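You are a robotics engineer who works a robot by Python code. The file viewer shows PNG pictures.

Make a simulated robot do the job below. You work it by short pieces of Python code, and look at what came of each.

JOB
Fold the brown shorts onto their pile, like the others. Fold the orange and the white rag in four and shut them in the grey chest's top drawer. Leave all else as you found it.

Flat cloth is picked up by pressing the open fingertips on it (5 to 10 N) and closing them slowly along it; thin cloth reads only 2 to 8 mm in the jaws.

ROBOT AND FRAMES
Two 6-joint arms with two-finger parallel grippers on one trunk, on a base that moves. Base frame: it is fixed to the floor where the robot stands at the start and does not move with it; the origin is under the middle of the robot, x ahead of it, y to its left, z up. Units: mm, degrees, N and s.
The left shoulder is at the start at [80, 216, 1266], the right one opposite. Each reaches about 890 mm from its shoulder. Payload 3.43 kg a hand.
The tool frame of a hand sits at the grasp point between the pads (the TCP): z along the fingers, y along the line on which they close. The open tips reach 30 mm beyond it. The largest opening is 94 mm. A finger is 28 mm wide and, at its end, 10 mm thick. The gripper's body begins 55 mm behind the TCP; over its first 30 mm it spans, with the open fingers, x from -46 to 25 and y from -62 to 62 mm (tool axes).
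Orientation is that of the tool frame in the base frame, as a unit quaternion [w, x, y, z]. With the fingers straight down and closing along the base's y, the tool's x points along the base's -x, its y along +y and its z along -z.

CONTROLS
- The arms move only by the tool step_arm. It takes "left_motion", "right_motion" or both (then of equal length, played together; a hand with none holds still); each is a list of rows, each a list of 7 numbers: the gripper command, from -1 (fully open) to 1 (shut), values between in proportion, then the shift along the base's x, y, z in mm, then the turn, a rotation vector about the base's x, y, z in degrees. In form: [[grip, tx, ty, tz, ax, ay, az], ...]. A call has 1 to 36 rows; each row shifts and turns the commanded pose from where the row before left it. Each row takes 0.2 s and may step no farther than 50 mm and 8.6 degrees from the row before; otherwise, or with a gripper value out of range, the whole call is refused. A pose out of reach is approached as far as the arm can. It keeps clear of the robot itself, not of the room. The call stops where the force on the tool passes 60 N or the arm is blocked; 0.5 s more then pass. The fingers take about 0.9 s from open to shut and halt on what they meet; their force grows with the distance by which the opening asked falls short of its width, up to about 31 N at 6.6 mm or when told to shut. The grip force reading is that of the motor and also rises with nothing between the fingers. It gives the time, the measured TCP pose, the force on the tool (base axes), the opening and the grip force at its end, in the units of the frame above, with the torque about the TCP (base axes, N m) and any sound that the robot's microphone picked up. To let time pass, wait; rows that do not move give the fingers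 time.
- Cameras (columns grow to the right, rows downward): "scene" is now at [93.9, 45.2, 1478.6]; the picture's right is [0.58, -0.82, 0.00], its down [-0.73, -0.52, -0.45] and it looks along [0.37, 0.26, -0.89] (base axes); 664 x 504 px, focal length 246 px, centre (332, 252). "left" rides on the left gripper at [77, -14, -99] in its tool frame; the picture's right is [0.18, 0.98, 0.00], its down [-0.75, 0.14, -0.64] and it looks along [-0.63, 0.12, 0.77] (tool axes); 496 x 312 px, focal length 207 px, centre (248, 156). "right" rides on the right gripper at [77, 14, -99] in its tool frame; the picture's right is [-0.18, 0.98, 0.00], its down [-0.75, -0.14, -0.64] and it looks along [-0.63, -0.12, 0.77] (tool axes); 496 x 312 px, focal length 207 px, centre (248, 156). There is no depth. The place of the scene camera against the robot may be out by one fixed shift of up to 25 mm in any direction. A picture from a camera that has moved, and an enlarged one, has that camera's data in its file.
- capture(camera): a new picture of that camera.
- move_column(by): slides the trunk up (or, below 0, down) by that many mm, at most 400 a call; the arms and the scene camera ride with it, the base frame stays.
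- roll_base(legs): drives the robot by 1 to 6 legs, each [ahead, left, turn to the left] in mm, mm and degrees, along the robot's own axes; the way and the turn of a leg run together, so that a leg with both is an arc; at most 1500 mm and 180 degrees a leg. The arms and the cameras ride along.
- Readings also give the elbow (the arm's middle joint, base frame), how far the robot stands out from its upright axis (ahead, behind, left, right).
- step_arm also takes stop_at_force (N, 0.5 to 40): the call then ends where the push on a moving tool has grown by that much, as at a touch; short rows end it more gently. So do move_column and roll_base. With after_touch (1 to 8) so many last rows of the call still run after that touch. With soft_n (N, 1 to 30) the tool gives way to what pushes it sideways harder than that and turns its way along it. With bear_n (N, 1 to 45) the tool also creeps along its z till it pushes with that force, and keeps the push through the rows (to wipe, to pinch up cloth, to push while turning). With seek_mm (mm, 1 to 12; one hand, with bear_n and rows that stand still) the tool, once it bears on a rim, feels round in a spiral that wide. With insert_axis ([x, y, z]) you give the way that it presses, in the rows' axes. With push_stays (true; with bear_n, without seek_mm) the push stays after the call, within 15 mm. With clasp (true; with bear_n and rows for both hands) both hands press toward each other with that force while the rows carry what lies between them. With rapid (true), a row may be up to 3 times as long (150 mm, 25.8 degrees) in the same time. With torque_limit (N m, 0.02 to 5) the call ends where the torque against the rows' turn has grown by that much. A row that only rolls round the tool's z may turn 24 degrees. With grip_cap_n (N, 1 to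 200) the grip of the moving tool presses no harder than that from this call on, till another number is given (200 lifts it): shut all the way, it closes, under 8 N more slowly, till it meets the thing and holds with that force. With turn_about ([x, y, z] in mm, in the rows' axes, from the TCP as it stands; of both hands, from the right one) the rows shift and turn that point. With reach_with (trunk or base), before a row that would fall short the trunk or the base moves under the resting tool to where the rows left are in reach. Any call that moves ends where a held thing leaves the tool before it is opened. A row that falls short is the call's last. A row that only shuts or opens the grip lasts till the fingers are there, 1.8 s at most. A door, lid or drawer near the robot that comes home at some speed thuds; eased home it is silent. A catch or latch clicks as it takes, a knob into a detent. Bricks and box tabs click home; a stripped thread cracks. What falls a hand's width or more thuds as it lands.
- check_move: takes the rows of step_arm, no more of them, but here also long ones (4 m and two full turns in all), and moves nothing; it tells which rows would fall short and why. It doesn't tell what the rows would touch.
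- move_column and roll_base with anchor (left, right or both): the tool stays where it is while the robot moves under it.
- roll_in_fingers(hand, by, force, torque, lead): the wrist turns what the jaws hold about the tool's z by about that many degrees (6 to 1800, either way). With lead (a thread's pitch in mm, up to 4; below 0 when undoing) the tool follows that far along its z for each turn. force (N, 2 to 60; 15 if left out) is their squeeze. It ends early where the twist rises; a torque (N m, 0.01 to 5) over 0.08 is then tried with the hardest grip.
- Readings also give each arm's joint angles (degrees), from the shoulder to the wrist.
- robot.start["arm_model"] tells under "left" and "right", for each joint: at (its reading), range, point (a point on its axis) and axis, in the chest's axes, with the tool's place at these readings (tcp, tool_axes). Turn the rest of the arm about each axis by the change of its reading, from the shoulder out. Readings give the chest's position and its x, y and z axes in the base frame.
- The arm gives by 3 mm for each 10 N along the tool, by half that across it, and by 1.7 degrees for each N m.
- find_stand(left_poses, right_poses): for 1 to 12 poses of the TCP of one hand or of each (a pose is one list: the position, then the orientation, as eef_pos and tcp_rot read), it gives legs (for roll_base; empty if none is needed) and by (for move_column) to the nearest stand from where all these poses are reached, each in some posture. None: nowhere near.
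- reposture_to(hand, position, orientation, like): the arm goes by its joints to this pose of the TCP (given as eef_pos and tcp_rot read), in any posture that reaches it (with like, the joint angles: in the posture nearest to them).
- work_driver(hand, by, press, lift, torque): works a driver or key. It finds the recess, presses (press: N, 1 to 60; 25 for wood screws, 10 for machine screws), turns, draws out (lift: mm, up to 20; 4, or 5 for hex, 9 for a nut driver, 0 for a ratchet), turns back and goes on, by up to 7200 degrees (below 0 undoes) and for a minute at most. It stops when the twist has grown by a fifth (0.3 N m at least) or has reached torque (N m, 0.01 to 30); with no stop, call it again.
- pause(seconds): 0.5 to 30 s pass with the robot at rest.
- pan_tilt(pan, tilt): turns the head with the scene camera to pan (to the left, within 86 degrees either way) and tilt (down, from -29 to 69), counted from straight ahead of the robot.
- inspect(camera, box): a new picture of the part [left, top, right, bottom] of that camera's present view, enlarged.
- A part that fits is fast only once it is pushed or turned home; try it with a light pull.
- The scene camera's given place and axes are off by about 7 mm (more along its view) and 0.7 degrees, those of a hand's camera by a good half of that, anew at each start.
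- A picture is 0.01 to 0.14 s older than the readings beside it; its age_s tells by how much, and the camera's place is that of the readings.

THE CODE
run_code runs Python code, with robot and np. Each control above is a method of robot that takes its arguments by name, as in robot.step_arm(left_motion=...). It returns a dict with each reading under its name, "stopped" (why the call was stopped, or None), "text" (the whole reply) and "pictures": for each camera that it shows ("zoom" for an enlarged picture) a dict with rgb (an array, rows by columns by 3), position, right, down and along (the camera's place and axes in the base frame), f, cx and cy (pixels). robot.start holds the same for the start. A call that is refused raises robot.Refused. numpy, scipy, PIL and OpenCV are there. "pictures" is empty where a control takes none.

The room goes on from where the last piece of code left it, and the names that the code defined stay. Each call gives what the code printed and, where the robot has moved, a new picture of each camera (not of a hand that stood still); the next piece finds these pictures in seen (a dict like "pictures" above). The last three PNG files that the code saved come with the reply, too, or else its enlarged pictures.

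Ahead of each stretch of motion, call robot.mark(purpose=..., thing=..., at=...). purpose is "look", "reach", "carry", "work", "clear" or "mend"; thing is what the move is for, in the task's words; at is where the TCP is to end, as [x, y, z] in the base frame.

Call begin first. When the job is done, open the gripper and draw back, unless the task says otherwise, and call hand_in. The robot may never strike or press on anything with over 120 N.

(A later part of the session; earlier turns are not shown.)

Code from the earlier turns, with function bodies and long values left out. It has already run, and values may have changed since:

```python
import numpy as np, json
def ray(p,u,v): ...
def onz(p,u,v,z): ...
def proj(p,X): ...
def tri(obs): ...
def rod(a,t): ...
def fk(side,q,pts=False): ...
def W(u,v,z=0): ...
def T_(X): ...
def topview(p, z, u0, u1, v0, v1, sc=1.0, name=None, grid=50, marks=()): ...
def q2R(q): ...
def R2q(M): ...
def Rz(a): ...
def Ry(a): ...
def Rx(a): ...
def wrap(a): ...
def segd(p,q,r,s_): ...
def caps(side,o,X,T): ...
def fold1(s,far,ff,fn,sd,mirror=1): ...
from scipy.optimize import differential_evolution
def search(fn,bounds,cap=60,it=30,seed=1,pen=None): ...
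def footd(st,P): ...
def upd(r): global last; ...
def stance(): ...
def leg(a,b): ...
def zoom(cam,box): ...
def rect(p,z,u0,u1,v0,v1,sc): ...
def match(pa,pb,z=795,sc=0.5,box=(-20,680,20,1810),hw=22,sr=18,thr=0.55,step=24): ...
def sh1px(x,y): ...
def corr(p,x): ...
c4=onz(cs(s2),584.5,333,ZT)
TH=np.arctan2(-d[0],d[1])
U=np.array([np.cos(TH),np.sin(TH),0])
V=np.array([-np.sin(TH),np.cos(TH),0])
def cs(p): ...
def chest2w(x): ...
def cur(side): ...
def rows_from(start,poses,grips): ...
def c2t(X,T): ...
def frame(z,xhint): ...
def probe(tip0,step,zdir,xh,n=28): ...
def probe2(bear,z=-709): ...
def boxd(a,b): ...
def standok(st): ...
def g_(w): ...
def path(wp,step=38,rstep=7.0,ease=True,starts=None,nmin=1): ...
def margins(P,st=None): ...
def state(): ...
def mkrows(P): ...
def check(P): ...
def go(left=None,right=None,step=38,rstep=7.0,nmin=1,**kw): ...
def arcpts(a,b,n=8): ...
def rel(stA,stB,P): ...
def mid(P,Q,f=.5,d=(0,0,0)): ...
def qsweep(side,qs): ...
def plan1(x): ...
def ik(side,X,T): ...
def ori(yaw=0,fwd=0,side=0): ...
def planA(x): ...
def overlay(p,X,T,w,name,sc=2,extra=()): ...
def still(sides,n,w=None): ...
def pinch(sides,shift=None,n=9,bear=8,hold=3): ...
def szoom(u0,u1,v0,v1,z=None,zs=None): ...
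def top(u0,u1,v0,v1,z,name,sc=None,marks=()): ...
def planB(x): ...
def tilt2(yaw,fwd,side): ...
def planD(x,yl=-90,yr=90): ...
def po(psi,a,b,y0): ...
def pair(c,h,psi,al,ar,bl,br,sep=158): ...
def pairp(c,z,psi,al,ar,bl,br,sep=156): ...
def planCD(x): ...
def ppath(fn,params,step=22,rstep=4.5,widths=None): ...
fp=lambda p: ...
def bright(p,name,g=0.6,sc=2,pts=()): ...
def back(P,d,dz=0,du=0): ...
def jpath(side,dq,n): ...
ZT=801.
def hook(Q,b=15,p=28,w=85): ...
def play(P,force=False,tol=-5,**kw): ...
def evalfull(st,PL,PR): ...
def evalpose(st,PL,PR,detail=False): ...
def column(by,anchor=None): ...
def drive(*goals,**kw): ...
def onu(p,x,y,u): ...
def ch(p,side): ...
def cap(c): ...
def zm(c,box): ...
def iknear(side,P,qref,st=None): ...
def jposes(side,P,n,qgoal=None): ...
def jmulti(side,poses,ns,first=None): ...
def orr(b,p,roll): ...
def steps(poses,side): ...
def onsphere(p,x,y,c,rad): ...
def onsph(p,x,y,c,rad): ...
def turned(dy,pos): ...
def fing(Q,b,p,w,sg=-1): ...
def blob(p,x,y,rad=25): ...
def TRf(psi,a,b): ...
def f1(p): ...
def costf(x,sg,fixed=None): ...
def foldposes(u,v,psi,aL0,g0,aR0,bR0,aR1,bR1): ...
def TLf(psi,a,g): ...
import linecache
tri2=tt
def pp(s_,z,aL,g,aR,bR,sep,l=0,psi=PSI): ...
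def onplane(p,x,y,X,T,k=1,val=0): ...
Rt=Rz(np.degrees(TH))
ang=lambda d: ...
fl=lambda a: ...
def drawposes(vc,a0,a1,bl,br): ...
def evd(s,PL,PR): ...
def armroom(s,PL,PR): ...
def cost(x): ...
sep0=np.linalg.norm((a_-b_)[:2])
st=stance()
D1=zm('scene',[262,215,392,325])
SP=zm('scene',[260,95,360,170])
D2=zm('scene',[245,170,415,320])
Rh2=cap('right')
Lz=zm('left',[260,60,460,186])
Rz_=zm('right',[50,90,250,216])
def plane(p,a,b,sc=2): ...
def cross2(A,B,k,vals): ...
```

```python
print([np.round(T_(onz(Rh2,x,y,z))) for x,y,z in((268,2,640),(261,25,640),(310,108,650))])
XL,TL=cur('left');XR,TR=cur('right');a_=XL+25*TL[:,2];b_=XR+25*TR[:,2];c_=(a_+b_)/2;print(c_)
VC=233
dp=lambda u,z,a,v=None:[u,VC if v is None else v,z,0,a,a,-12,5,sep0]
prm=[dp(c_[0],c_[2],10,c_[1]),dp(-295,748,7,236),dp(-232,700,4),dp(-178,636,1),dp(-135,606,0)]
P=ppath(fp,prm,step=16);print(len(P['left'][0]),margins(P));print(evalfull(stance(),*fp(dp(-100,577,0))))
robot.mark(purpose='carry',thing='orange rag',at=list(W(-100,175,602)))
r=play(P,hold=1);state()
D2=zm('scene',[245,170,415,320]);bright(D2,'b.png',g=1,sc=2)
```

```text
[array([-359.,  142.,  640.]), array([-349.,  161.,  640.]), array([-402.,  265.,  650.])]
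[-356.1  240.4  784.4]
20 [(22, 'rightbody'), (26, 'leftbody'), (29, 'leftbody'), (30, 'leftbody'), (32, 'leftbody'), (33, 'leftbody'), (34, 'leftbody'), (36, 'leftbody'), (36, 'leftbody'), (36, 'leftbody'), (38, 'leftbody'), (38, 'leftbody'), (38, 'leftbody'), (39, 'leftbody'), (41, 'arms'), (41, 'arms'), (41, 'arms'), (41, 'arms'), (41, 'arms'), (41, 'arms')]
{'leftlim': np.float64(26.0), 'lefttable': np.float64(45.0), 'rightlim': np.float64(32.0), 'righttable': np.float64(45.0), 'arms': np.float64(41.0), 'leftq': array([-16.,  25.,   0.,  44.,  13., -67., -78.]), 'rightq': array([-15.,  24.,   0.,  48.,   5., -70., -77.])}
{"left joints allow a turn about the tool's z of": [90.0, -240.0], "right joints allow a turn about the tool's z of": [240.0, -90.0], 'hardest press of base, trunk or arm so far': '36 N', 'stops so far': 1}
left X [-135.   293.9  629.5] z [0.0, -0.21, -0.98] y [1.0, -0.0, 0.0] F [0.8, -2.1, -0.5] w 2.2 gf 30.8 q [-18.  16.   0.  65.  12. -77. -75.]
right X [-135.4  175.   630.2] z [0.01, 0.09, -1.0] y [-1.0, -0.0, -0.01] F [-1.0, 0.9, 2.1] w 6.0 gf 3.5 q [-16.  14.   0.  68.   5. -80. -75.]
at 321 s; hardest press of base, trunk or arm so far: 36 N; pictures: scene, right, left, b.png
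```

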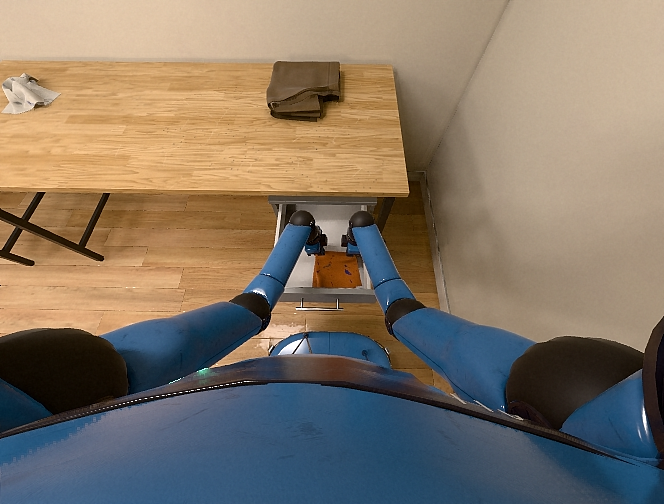

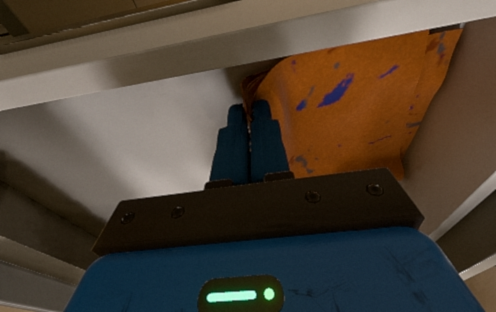

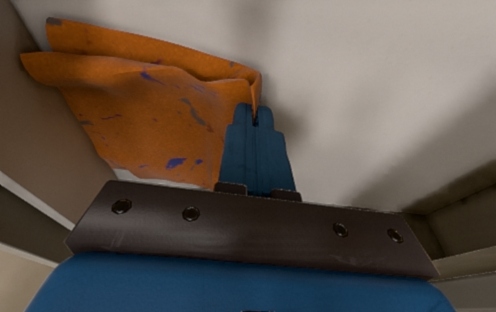

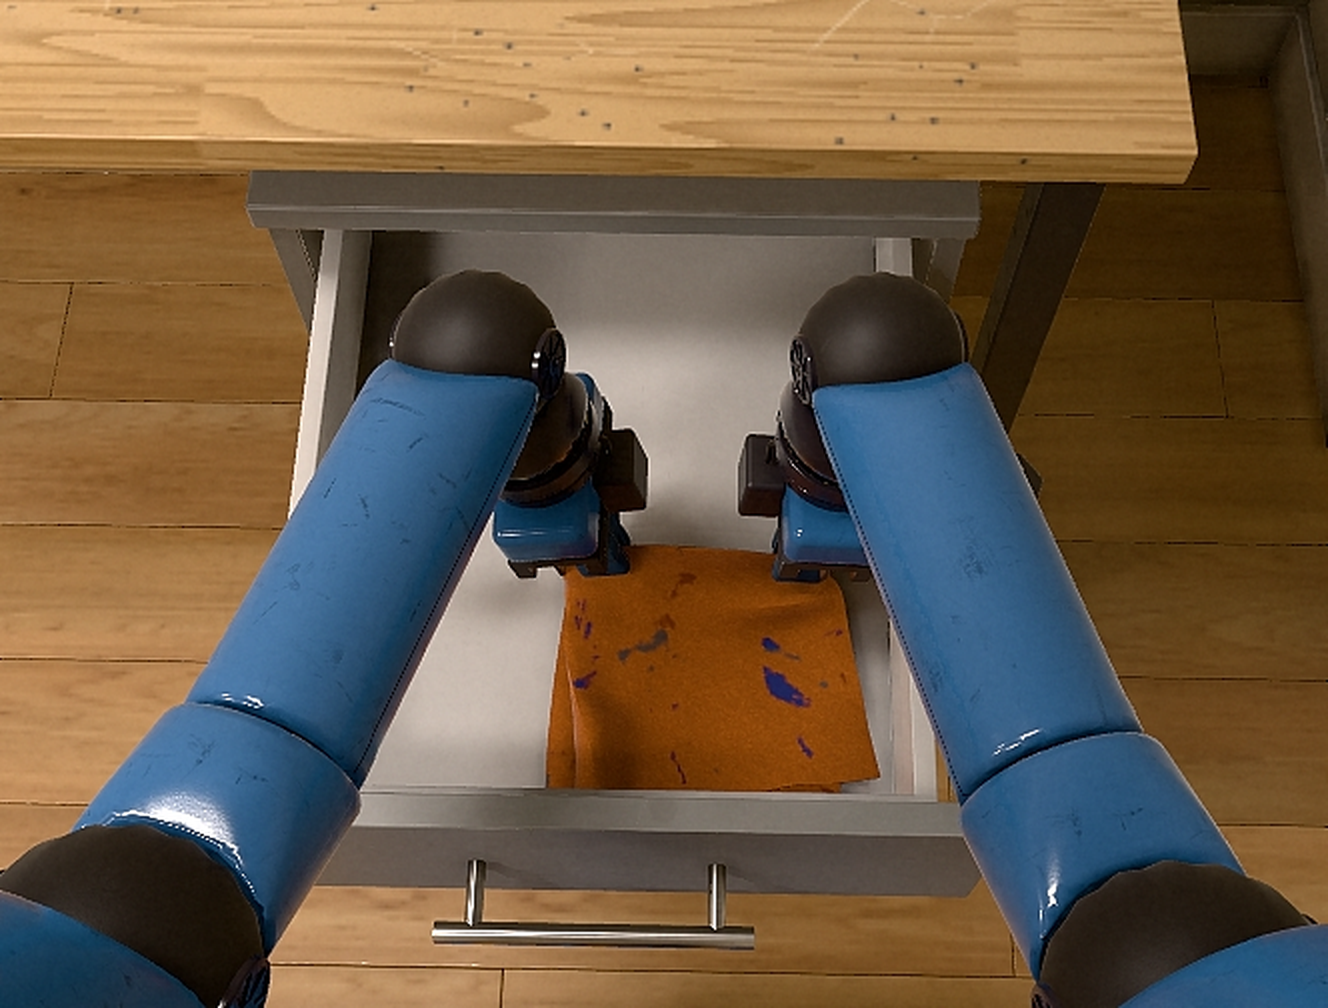

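```python
pl=cap('left');pr=cap('right')
print(tri2([(D2,785/2,686/2),(pr,337,92)]),tri2([(D2,785/2,686/2),(pl,176,162)]),tri2([(pr,337,92),(pl,176,162)]))
print(tri2([(D2,805/2,745/2),(pr,390,70)]),tri2([(D2,879/2,777/2),(pr,463,28)]))
print(tri2([(D2,584/2,680/2),(pl,148,77)]))
bright(pl,'a.png',g=.6,sc=3);bright(pr,'b.png',g=.6,sc=3)
```

```text
(array([-206.,  189.,  566.]), [[0.6, 0.6], [-0.9, 1.0]]) (array([-205.,  189.,  574.]), [[0.9, -1.8], [-1.7, -1.3]]) (array([-204.,  184.,  572.]), [[0.4, 0.0], [0.2, -0.0]])
(array([-242.,  177.,  568.]), [[1.3, 0.9], [-1.8, 2.2]]) (array([-265.,  143.,  591.]), [[-2.7, -1.3], [5.5, -6.5]])
(array([-209.,  304.,  588.]), [[1.4, -1.3], [-2.5, -2.8]])
at 321 s; hardest press of base, trunk or arm so far: 36 N; pictures: a.png, b.png
```

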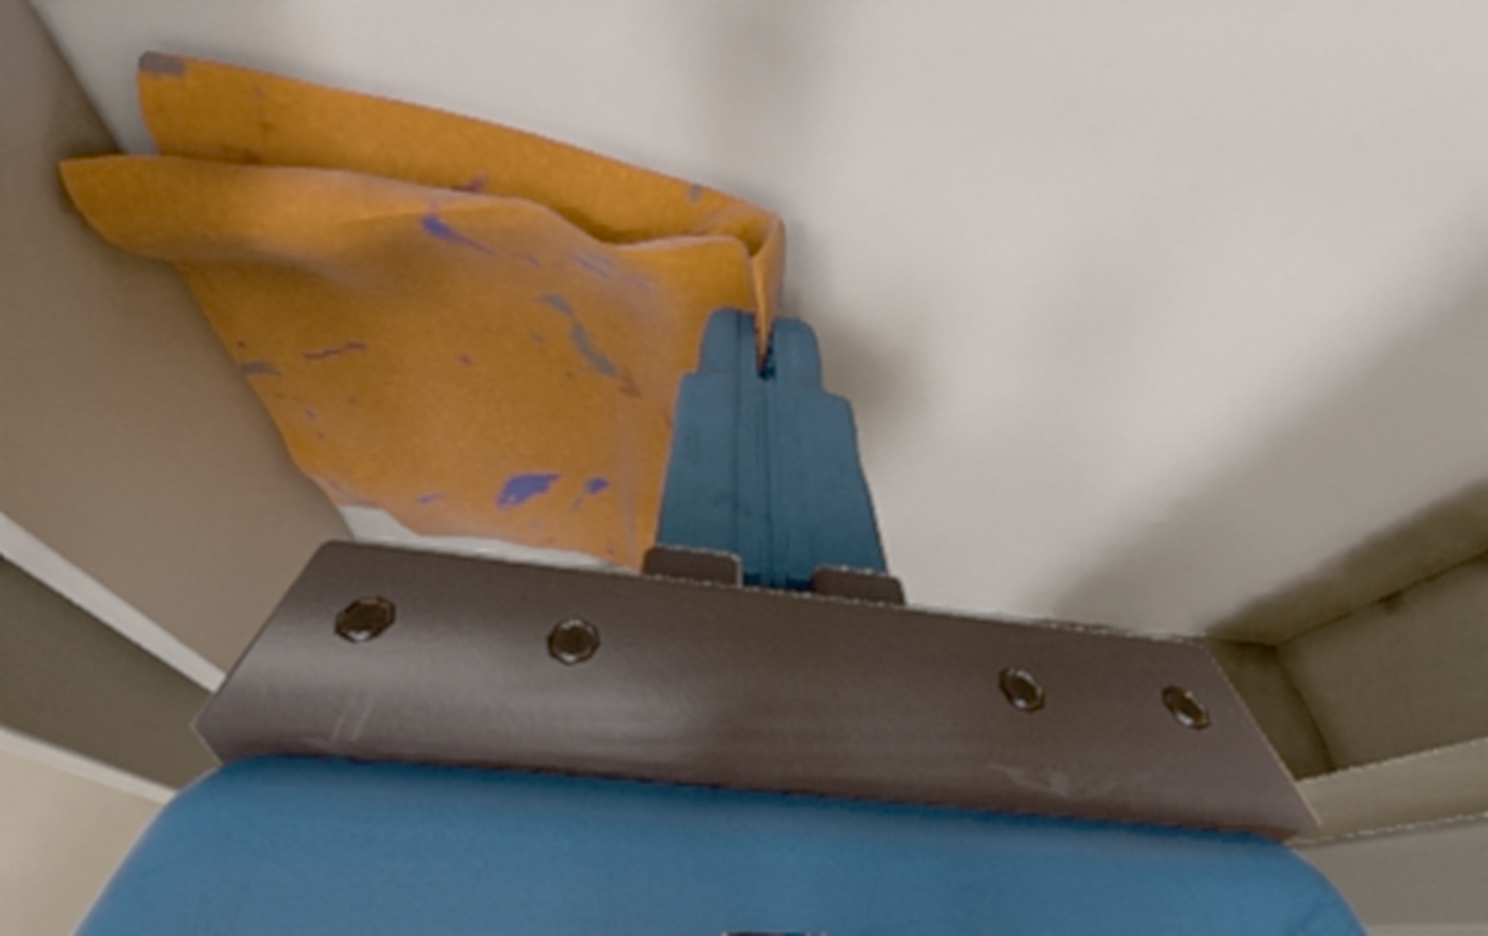

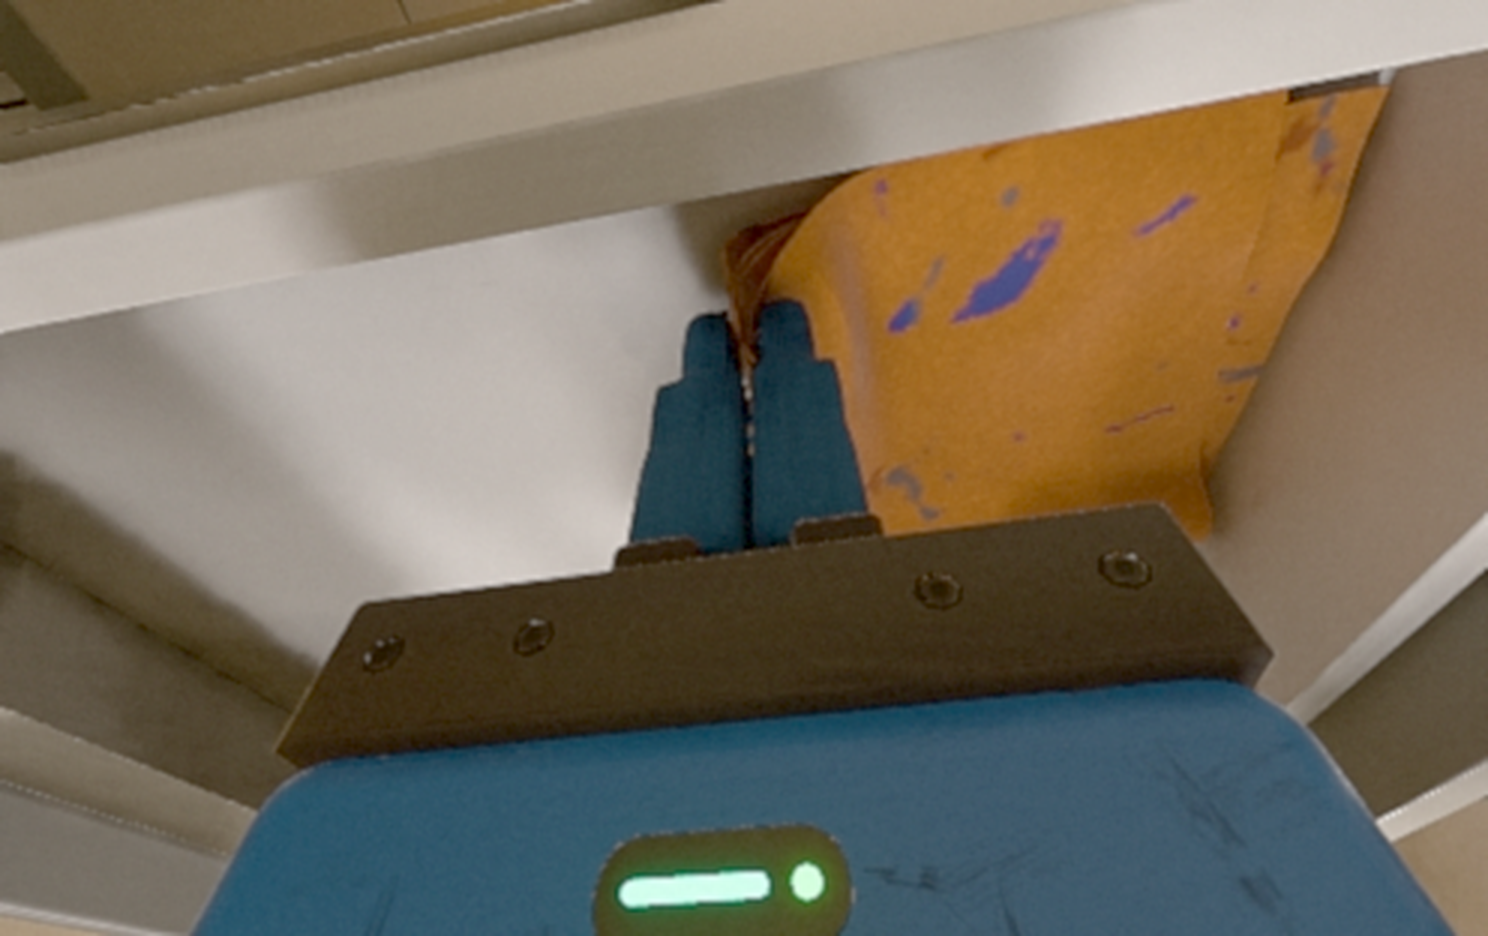

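```python
prm=[dp(-135,606,0),dp(-112,594,0),dp(-96,584,0)]
P=ppath(fp,prm,step=11);print(margins(P))
r=play(P);state()
robot.mark(purpose='clear',thing='orange rag',at=list(W(-200,150,760)))
XL,TL=cur('left');XR,TR=cur('right')
P=path({'left':[(XL+[13,0,3],TL,24)],'right':[(XR+[13,0,3],TR,24)]},nmin=3)
P={s_:(P[s_][0]+[P[s_][0][-1]],np.full(4,24.)) for s_ in P};print(margins(P))
r=play(P);state()
XL,TL=cur('left');XR,TR=cur('right')
r=go(left=[(XL+[5,2,22],TL,24),(XL+[-5,25,75],TL,24),(XL+[-40,75,140],TL,24)],right=[(XR+[5,0,22],TR,24),(XR+[-5,-3,75],TR,24),(XR+[-40,-30,140],TR,24)],step=22);state()
D2=zm('scene',[285,230,385,310]);bright(D2,'b.png',g=.8,sc=2)
```

```text
[(41, 'arms'), (41, 'arms'), (41, 'arms'), (41, 'arms'), (32, 'leftlim'), (28, 'leftlim')]
{"left joints allow a turn about the tool's z of": [90.0, -250.0], "right joints allow a turn about the tool's z of": [250.0, -90.0], 'hardest press of base, trunk or arm so far': '36 N', 'stops so far': 1}
left X [-96.4 294.1 609.4] z [-0.01, -0.21, -0.98] y [1.0, -0.0, -0.01] F [1.5, -2.1, 1.8] w 2.2 gf 30.3 q [-16.  26.   0.  45.  13. -68. -78.]
right X [-95.8 175.3 610.8] z [-0.0, 0.08, -1.0] y [-1.0, -0.0, 0.0] F [-2.8, 0.5, 5.5] w 7.2 gf 7.0 q [-14.  24.   0.  49.   5. -72. -77.]
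[(25, 'leftlim'), (23, 'leftlim'), (20, 'leftlim'), (20, 'leftlim')]
{"left joints allow a turn about the tool's z of": [90.0, -250.0], "right joints allow a turn about the tool's z of": [250.0, -90.0], 'hardest press of base, trunk or arm so far': '36 N', 'stops so far': 1}
left X [-82.3 294.3 611.6] z [-0.01, -0.21, -0.98] y [1.0, -0.0, -0.01] F [0.9, -0.3, -1.5] w 24.2 gf 0.1 q [-16.  29.   0.  40.  13. -67. -79.]
right X [-83.  174.8 611.1] z [-0.01, 0.08, -1.0] y [-1.0, -0.0, 0.01] F [-1.3, -0.6, 0.7] w 24.2 gf 0.1 q [-14.  27.   0.  44.   5. -70. -78.]
{"left joints allow a turn about the tool's z of": [90.0, -250.0], "right joints allow a turn about the tool's z of": [250.0, -90.0], 'hardest press of base, trunk or arm so far': '36 N', 'stops so far': 1}
left X [-122.6  368.9  751.3] z [-0.01, -0.21, -0.98] y [1.0, 0.0, -0.01] F [1.8, 0.1, -2.1] w 24.2 gf 0.0 q [  -8.   13.    0.   90.   12. -102.  -80.]
right X [-122.8  144.7  751.5] z [-0.01, 0.08, -1.0] y [-1.0, -0.0, 0.01] F [-0.8, -0.5, 0.0] w 24.2 gf 0.1 q [ -12.   14.    0.   90.    5. -103.  -77.]
at 325 s; hardest press of base, trunk or arm so far: 36 N; pictures: scene, right, left, b.png
```

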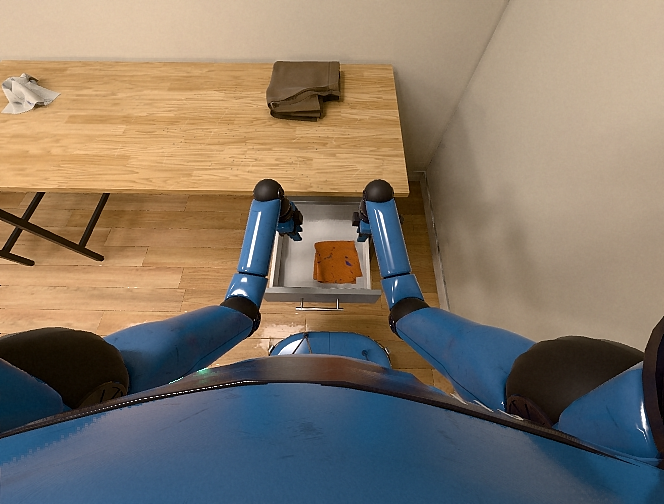

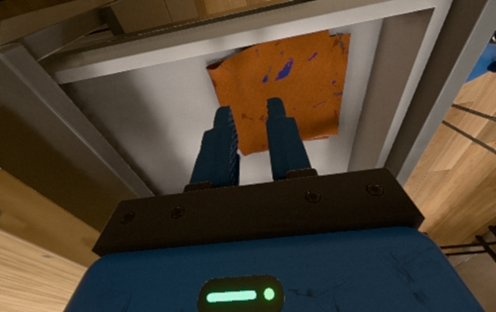

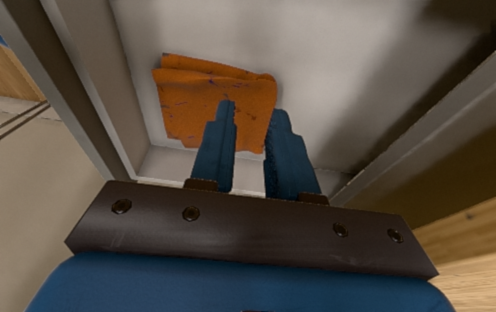

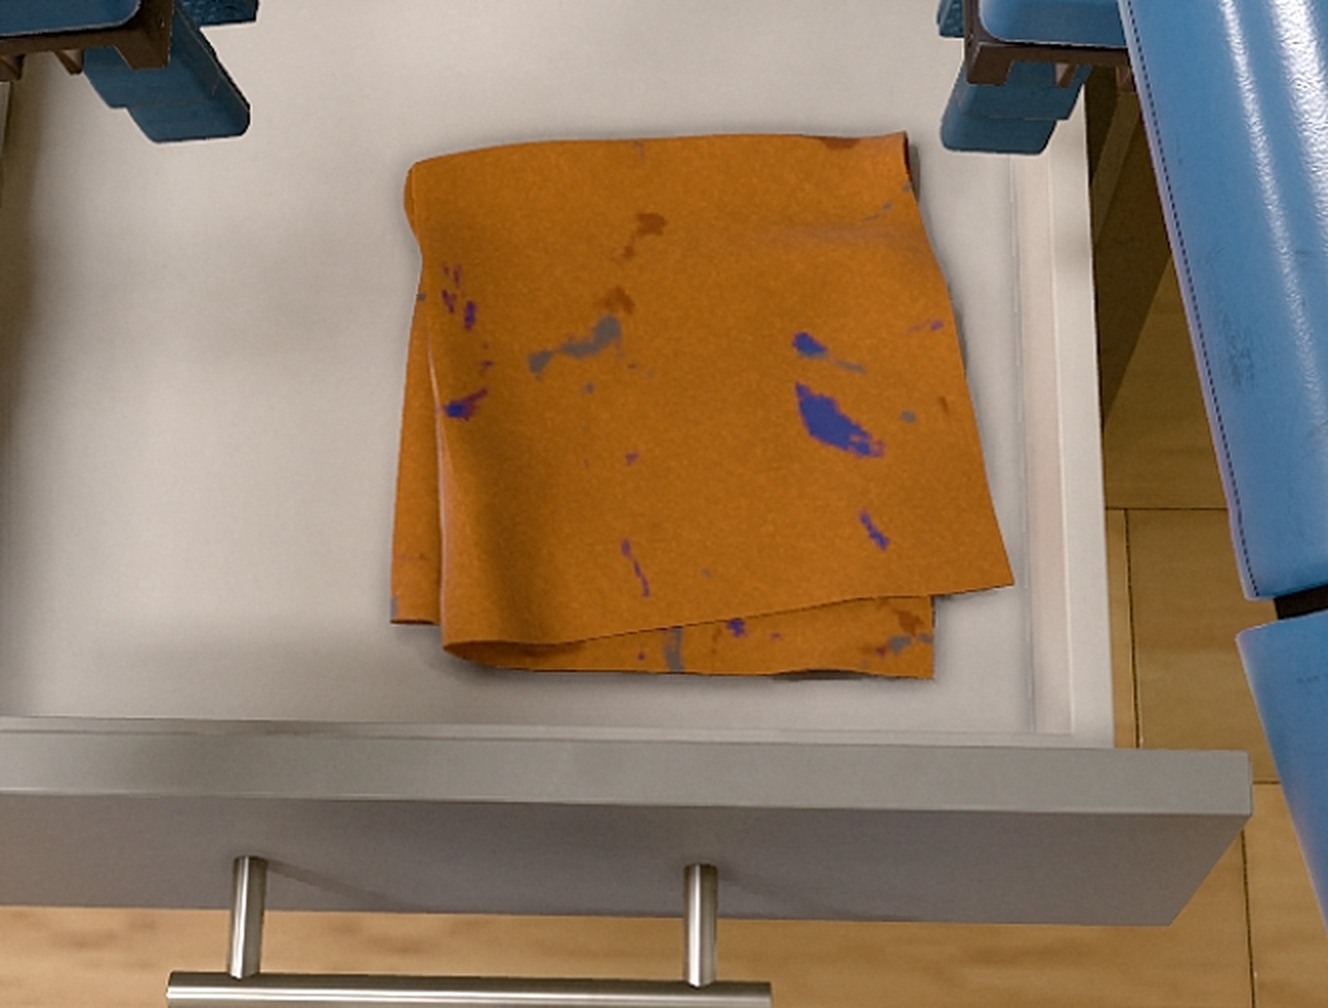

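```python
pts=[(1013,584,572),(934,678,568),(443,645,585),(392,622,566),(410,165,572),(905,132,580),(650,138,570),(650,670,566)]
O=np.array([T_(onz(D2,x/2,y/2,z)) for x,y,z in pts]);print(np.round(O))
from scipy.spatial import ConvexHull
print(ConvexHull(O[:,:2]).volume/165**2)
a=zm('left',[130,35,300,170]);b=zm('right',[190,15,370,165]);bright(a,'a.png',g=.6,sc=2);bright(b,'b.png',g=.6,sc=2)
```

```text
[[-223.  133.  572.]
 [-252.  158.  568.]
 [-250.  307.  585.]
 [-237.  324.  566.]
 [ -84.  325.  572.]
 [ -73.  164.  580.]
 [ -72.  247.  570.]
 [-251.  244.  566.]]
1.136862485354418
at 325 s; hardest press of base, trunk or arm so far: 36 N; pictures: a.png, b.png
```

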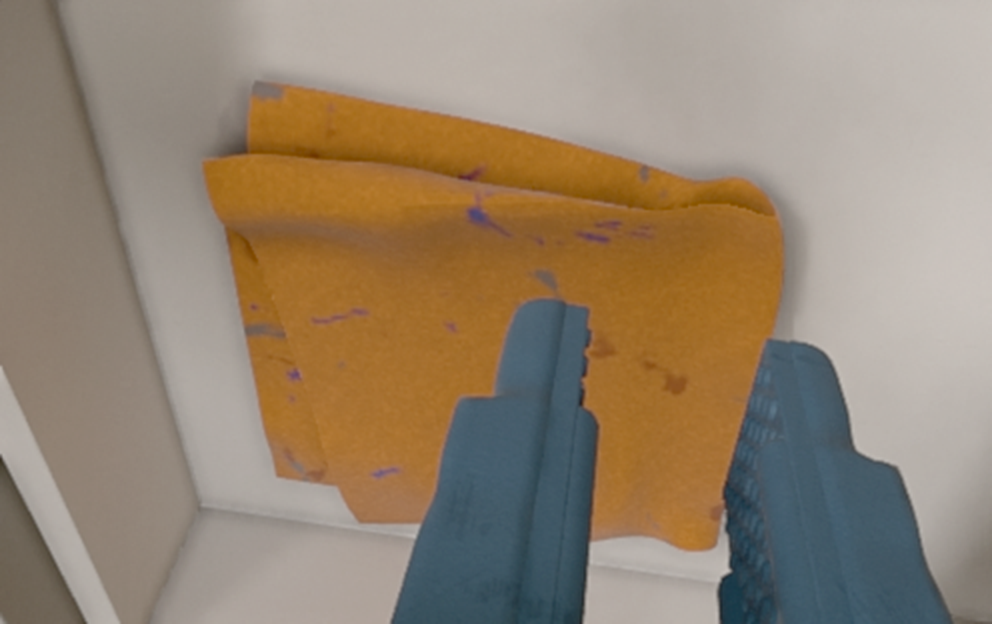

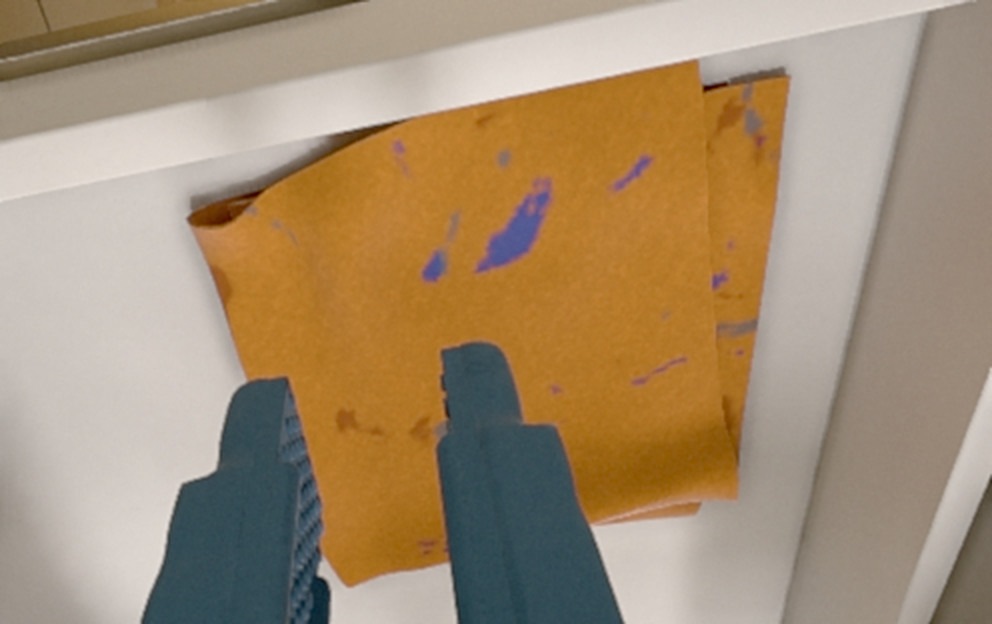

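```python
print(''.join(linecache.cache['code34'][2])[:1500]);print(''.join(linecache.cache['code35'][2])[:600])
A_=np.array([385,1577,ZT+4.]);B_=np.array([475,1432,ZT+4.])
def pick(bl,pr_):
    TA=po(0,0,bl,-90);TB=ori(-8,pr_)
    return (A_-30*TA[:,2],TA),(B_-30*TB[:,2],TB)
def cost(x):
    s=np.array([x[0],x[1],x[2],x[3]])
    return -min(evalpose(s,*pick(x[4],x[5])),standok(s)*2+20,45)+.4*abs(x[4])+.3*abs(x[5])+.2*abs(x[2])-.01*x[3]
res=differential_evolution(cost,[(-260,-130),(1300,1420),(-10,15),(1260,1400),(-15,5),(0,25)],maxiter=25,popsize=8,seed=1,polish=False)
x=res.x;print(np.round(x),standok(x[:4]));print(evalfull(x[:4],*pick(x[4],x[5])))
```

```text
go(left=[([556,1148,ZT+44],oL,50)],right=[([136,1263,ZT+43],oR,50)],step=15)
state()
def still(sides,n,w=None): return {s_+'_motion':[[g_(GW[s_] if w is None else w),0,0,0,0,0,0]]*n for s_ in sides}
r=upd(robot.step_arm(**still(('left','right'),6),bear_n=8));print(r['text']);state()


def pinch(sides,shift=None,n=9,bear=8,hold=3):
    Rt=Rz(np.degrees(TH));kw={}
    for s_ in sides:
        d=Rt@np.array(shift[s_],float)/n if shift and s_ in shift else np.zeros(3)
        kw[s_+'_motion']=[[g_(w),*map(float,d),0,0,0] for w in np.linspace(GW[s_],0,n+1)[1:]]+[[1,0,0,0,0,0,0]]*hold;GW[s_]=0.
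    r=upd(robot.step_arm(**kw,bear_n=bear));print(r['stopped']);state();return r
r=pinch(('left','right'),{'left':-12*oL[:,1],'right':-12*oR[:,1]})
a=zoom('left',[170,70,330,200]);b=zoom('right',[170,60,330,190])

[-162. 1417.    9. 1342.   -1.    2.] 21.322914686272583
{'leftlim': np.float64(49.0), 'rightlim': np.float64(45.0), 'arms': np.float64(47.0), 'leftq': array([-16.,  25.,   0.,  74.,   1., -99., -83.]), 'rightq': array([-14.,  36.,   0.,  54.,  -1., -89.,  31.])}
at 325 s; hardest press of base, trunk or arm so far: 36 N; pictures: none, as the robot has not moved
```

```python
SW=np.array([-168,1395,6,1340.]);st=stance()
rL=(np.array([265,1680,945.]),po(6,14,-8,-90));rR=(np.array([335,1330,945.]),ori(0,15))
print(evalfull(SW,rL,rR))
tL=rel(SW,st,rL);tR=rel(SW,st,rR);print(tL[0],tR[0])
P=path({'left':[(*mid(cur('left'),tL,.5,(-10,0,10)),32),(*tL,40)],'right':[(*mid(cur('right'),tR,.5,(-10,0,10)),32),(*tR,40)]});print(margins(P))
robot.mark(purpose='reach',thing='white rag',at=list(W(*rR[0])))
r=play(P);r=column(SW[3]-st[3])
r=drive((-600,900,0),SW[:3])
r=upd(robot.pan_tilt(pan=6,tilt=58));state()
q=top(300,680,1350,1700,810,'a.png')
```

```text
Traceback (most recent call last):
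  File "code155", line 1, in <module>
    SW=np.array([-168,1395,6,1340.]);st=stance()
                                        ~~~~~~^^
  File "code13", line 8, in stance
    c=T_(last['chest position']);ax=np.array(last['chest axes'])[0]
  File "code7", line 6, in T_
    def T_(X): X=np.array(X,float)-O; return np.array([X@U,X@V,X[2]])
                                             ~~~~~~~~^^^^^^^^^^^^^^^^
ValueError: setting an array element with a sequence. The requested array has an inhomogeneous shape after 1 dimensions. The detected shape was (3,) + inhomogeneous part.
at 325 s; hardest press of base, trunk or arm so far: 36 N; pictures: none, as the robot has not moved
```

```python
import re
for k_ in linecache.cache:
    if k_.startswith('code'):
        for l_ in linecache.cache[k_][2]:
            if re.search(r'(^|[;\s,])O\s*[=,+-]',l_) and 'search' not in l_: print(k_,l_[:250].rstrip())
print(TH,U,V)
```

```text
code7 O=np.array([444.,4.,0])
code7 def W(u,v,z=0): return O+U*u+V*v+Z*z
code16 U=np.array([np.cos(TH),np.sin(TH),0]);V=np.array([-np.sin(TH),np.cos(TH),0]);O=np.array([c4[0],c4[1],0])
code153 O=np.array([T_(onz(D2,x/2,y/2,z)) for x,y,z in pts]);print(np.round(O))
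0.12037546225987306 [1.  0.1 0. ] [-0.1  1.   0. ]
at 325 s; hardest press of base, trunk or arm so far: 36 N; pictures: none, as the robot has not moved
```

```python
print(c4 if 'c4' in globals() else None)
O=np.array([c4[0],c4[1],0.]);print(O,T_([0,0,0]),stance())
assert np.allclose(T_([0,0,0])[:2],[-433.5,29.0],atol=.2)
```

```text
[433.8  23.2 796. ]
[433.8  23.2   0. ] [-433.5   29.     0. ] [-634.1  254.     0.1 1258.4]
at 325 s; hardest press of base, trunk or arm so far: 36 N; pictures: none, as the robot has not moved
```

```python
SW=np.array([-168,1395,6,1340.]);st=stance()
rL=(np.array([265,1680,945.]),po(6,14,-8,-90));rR=(np.array([335,1330,945.]),ori(0,15))
print(evalfull(SW,rL,rR))
tL=rel(SW,st,rL);tR=rel(SW,st,rR);print(tL[0],tR[0])
P=path({'left':[(*mid(cur('left'),tL,.5,(-10,0,10)),32),(*tL,40)],'right':[(*mid(cur('right'),tR,.5,(-10,0,10)),32),(*tR,40)]});print(margins(P))
robot.mark(purpose='reach',thing='white rag',at=list(W(*rR[0])))
r=play(P);r=column(SW[3]-st[3])
r=drive((-600,900,0),SW[:3])
r=upd(robot.pan_tilt(pan=6,tilt=58));state()
q=top(300,680,1350,1700,810,'a.png')
```

```text
{'leftlim': np.float64(3.0), 'rightlim': np.float64(11.0), 'leftq': array([   9.,    4.,    0.,  123.,   11., -114.,  -94.]), 'rightq': array([ -16.,    9.,    0.,  116.,   -6., -111.,   19.])}
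[-174.   492.7  863.4] [-140.6  137.3  863.4]
[(34, 'rightlim'), (31, 'rightlim'), (27, 'leftlim'), (23, 'leftlim'), (19, 'leftlim'), (16, 'leftlim'), (13, 'leftlim'), (11, 'leftlim'), (9, 'leftlim'), (7, 'leftlim'), (5, 'leftlim'), (4, 'leftlim'), (3, 'leftlim'), (3, 'leftlim')]
{"left joints allow a turn about the tool's z of": [70.0, -260.0], "right joints allow a turn about the tool's z of": [150.0, -190.0], 'hardest press of base, trunk or arm so far': '36 N', 'stops so far': 1}
column None [-634.4  254.1    0.1 1339.5]
legs [[ 35. 646.  -0.]
 [458. 472.   6.]] stopped None stance [-177.1 1378.     6.3 1339.6] [92.6, 1368.2, 13.2] [92.5, 1370.0, 1339.6] [520.0, 380.0, 380.0, 340.0]
left X [ 254.  1663.7  945.1] z [0.25, -0.11, -0.96] y [0.96, 0.1, 0.24] F [1.8, -1.7, -0.1] w 41.0 gf 0.1 q [   8.    4.    0.  124.   11. -114.  -94.]
right X [ 325.9 1314.8  945.1] z [0.26, -0.0, -0.97] y [-0.0, 1.0, -0.0] F [2.3, -1.2, 3.1] w 39.2 gf 0.0 q [ -16.   10.    0.  116.   -6. -112.   19.]
at 339 s; hardest press of base, trunk or arm so far: 36 N; pictures: scene, right, left, a.png
```

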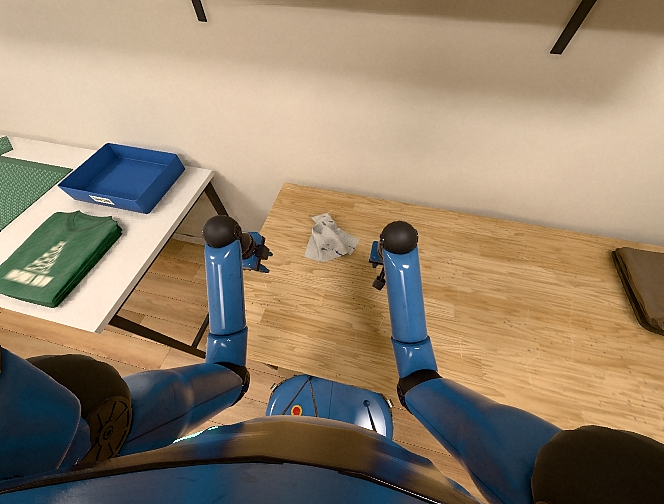

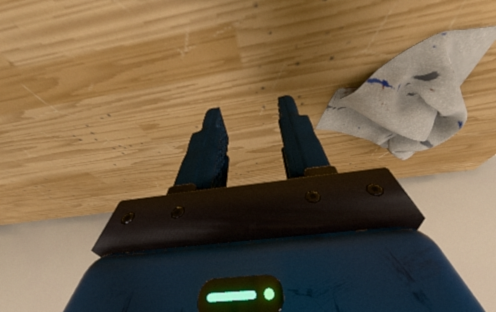

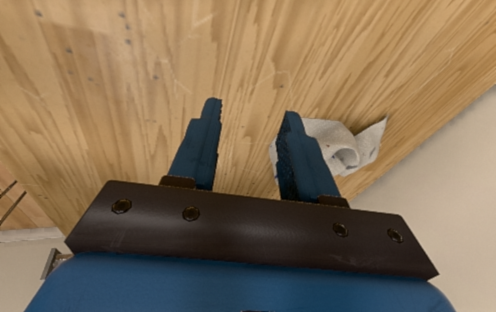

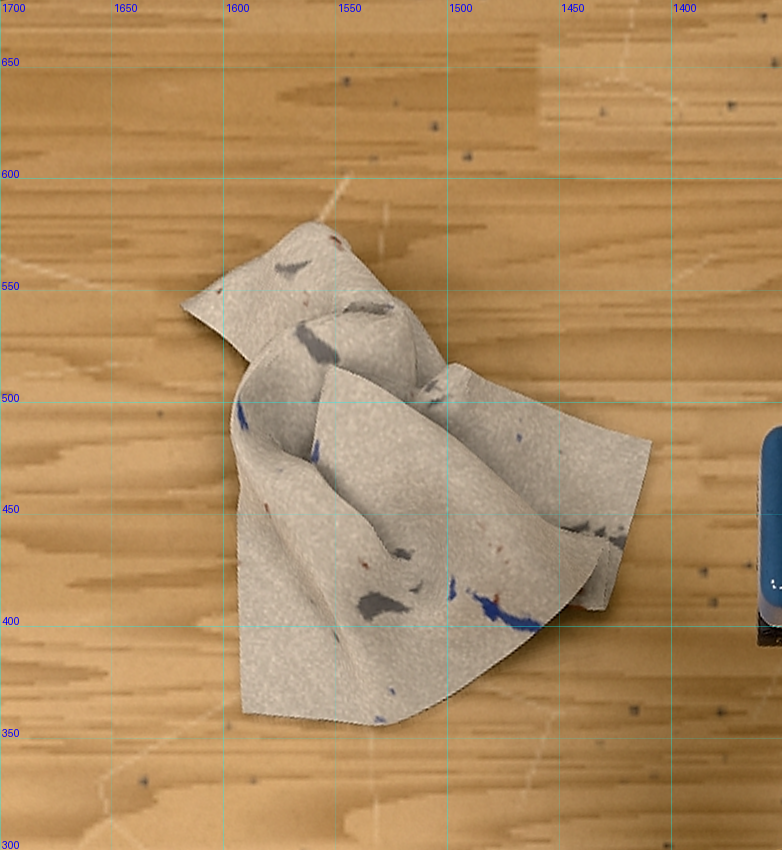

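```python
a=zm('right',[305,15,496,170]);bright(a,'a.png',g=.9,sc=3)
b=zm('scene',[295,205,370,270]);bright(b,'b.png',g=1.2,sc=2)
c=zm('right',[310,70,400,150]);bright(c,'c.png',g=.9,sc=2)
```

```text
at 339 s; hardest press of base, trunk or arm so far: 36 N; pictures: a.png, b.png, c.png
```

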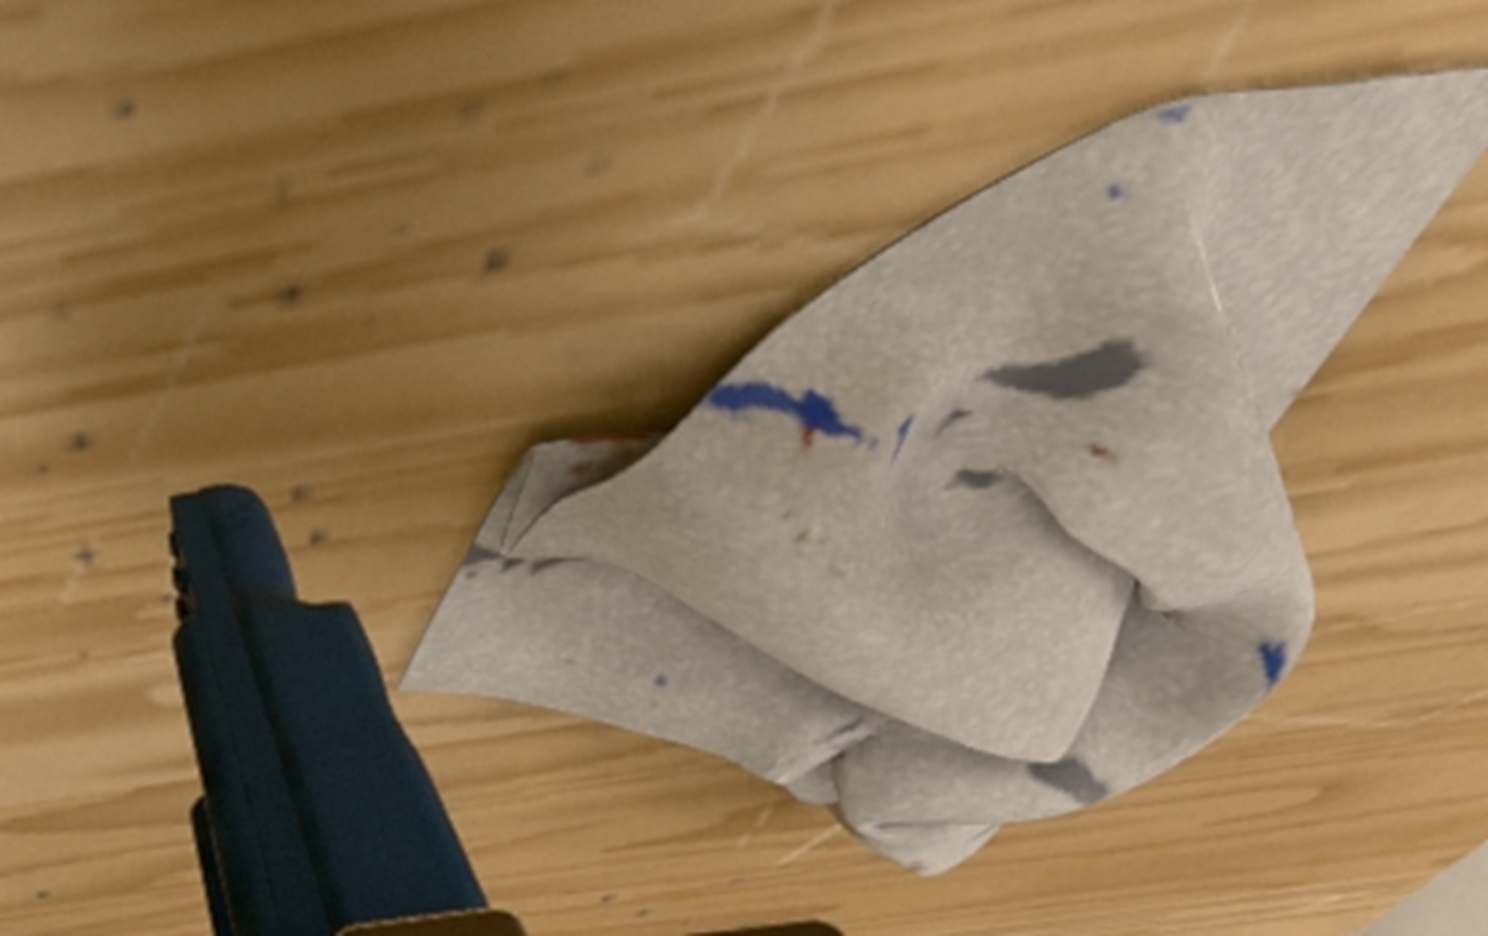

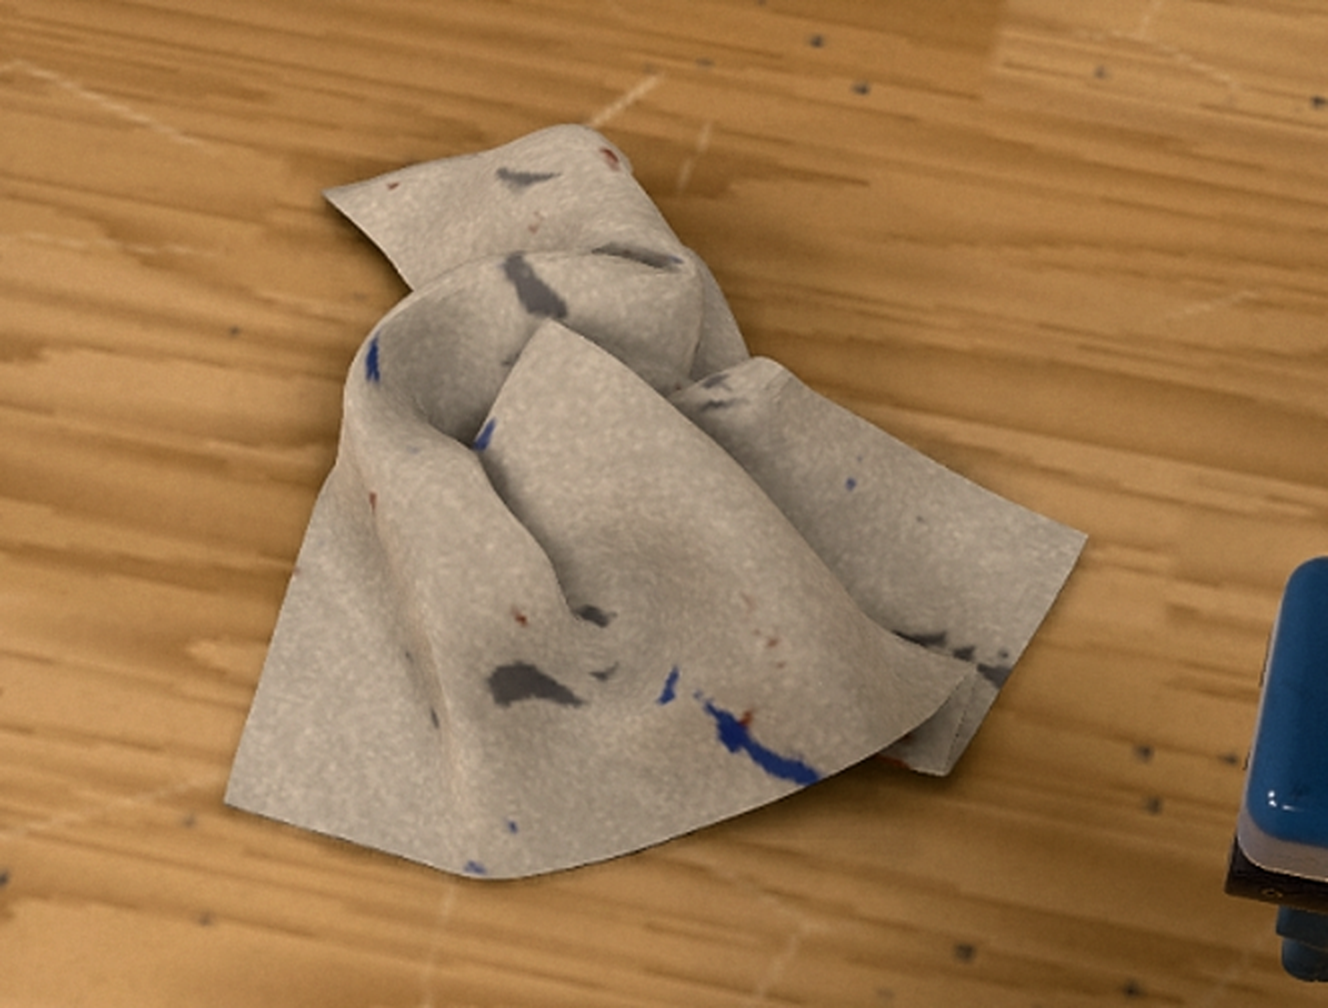

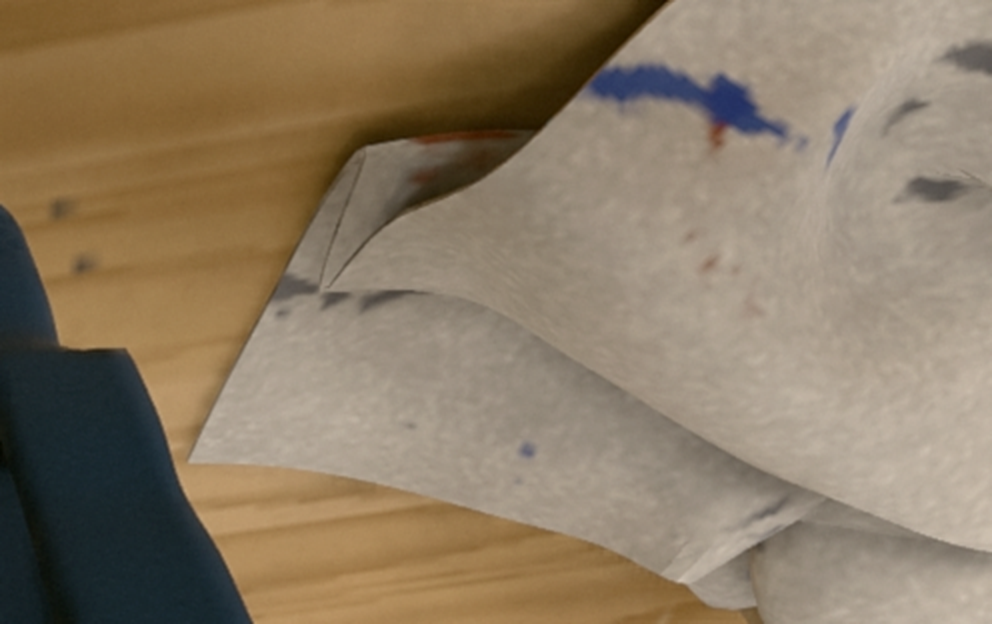

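```python
cA=T_(onz(b,225/2,802/2,804));cB=T_(onz(b,1087/2,537/2,804));print(cA,cB,tri2([(b,1087/2,537/2),(c,189/2,462/2)]))
unit=lambda d: np.array([d[0],d[1],0])/np.hypot(d[0],d[1])
eA=unit(T_(onz(b,400/2,858/2,806))-cA);sA=unit(T_(onz(b,295/2,575/2,804))-cA);eB=unit(T_(onz(b,985/2,715/2,804))-cB);sB=unit(T_(onz(b,960/2,472/2,805))-cB)
print(eA,sA,eB,sB,ang(eA),ang(sA),ang(eB),ang(sB))
pA=cA+13*eA+24*sA;pB=cB+13*eB+24*sB
TA=po(-2,0,-3,-90);TB=ori(-16,7)
gA=lambda h:(np.r_[pA[:2],ZT+h]-30*TA[:,2],TA);gB=lambda h:(np.r_[pB[:2],ZT+h]-30*TB[:,2],TB)
print(pA,pB,evalfull(stance(),gA(2),gB(2)))
robot.mark(purpose='reach',thing='white rag',at=list(W(*gB(3)[0])))
r=go(left=[(*mid(cur('left'),gA(32),.65,(0,0,15)),33),(*gA(32),33)],right=[(*mid(cur('right'),gB(32),.65,(0,0,15)),33),(*gB(32),33)],step=25,rstep=5);state()
pl=zm('left',[150,20,370,190]);pr=zm('right',[150,20,370,190])
overlay(pl,*gA(3),33,'a.png',extra=[cA]);overlay(pr,*gB(3),33,'b.png',extra=[cB])
```

```text
[ 365.3 1592.8  804. ] [ 486.2 1409.   804. ] (array([ 498., 1406.,  793.]), [[8.1, -3.9], [8.1, -7.6]])
[-0.1 -1.   0. ] [1. 0. 0.] [-1.   0.3  0. ] [0.3 0.9 0. ] -98.10350351489608 1.57807881897803 165.21002982164921 71.42903569602022
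[ 387.5 1580.6  804. ] [ 481.3 1435.   804. ] {'leftlim': np.float64(50.0), 'rightlim': np.float64(17.0), 'arms': np.float64(38.0), 'leftq': array([ -7.,  26.,   0.,  72.,   3., -98., -91.]), 'rightq': array([-21.,  45.,   0.,  38.,  -5., -78.,  44.])}
{"left joints allow a turn about the tool's z of": [80.0, -260.0], "right joints allow a turn about the tool's z of": [120.0, -210.0], 'hardest press of base, trunk or arm so far': '36 N', 'stops so far': 1}
left X [ 387.5 1581.7  863.4] z [-0.0, -0.05, -1.0] y [1.0, -0.04, -0.0] F [0.5, -0.5, -0.2] w 33.2 gf 0.0 q [  -7.   26.    0.   77.    3. -104.  -90.]
right X [ 477.3 1436.2  862.8] z [0.12, -0.03, -0.99] y [0.27, 0.96, -0.0] F [2.5, -1.5, 3.3] w 33.2 gf 0.1 q [-21.  44.   0.  47.  -5. -85.  43.]
at 341 s; hardest press of base, trunk or arm so far: 36 N; pictures: scene, right, left, a.png, b.png
```

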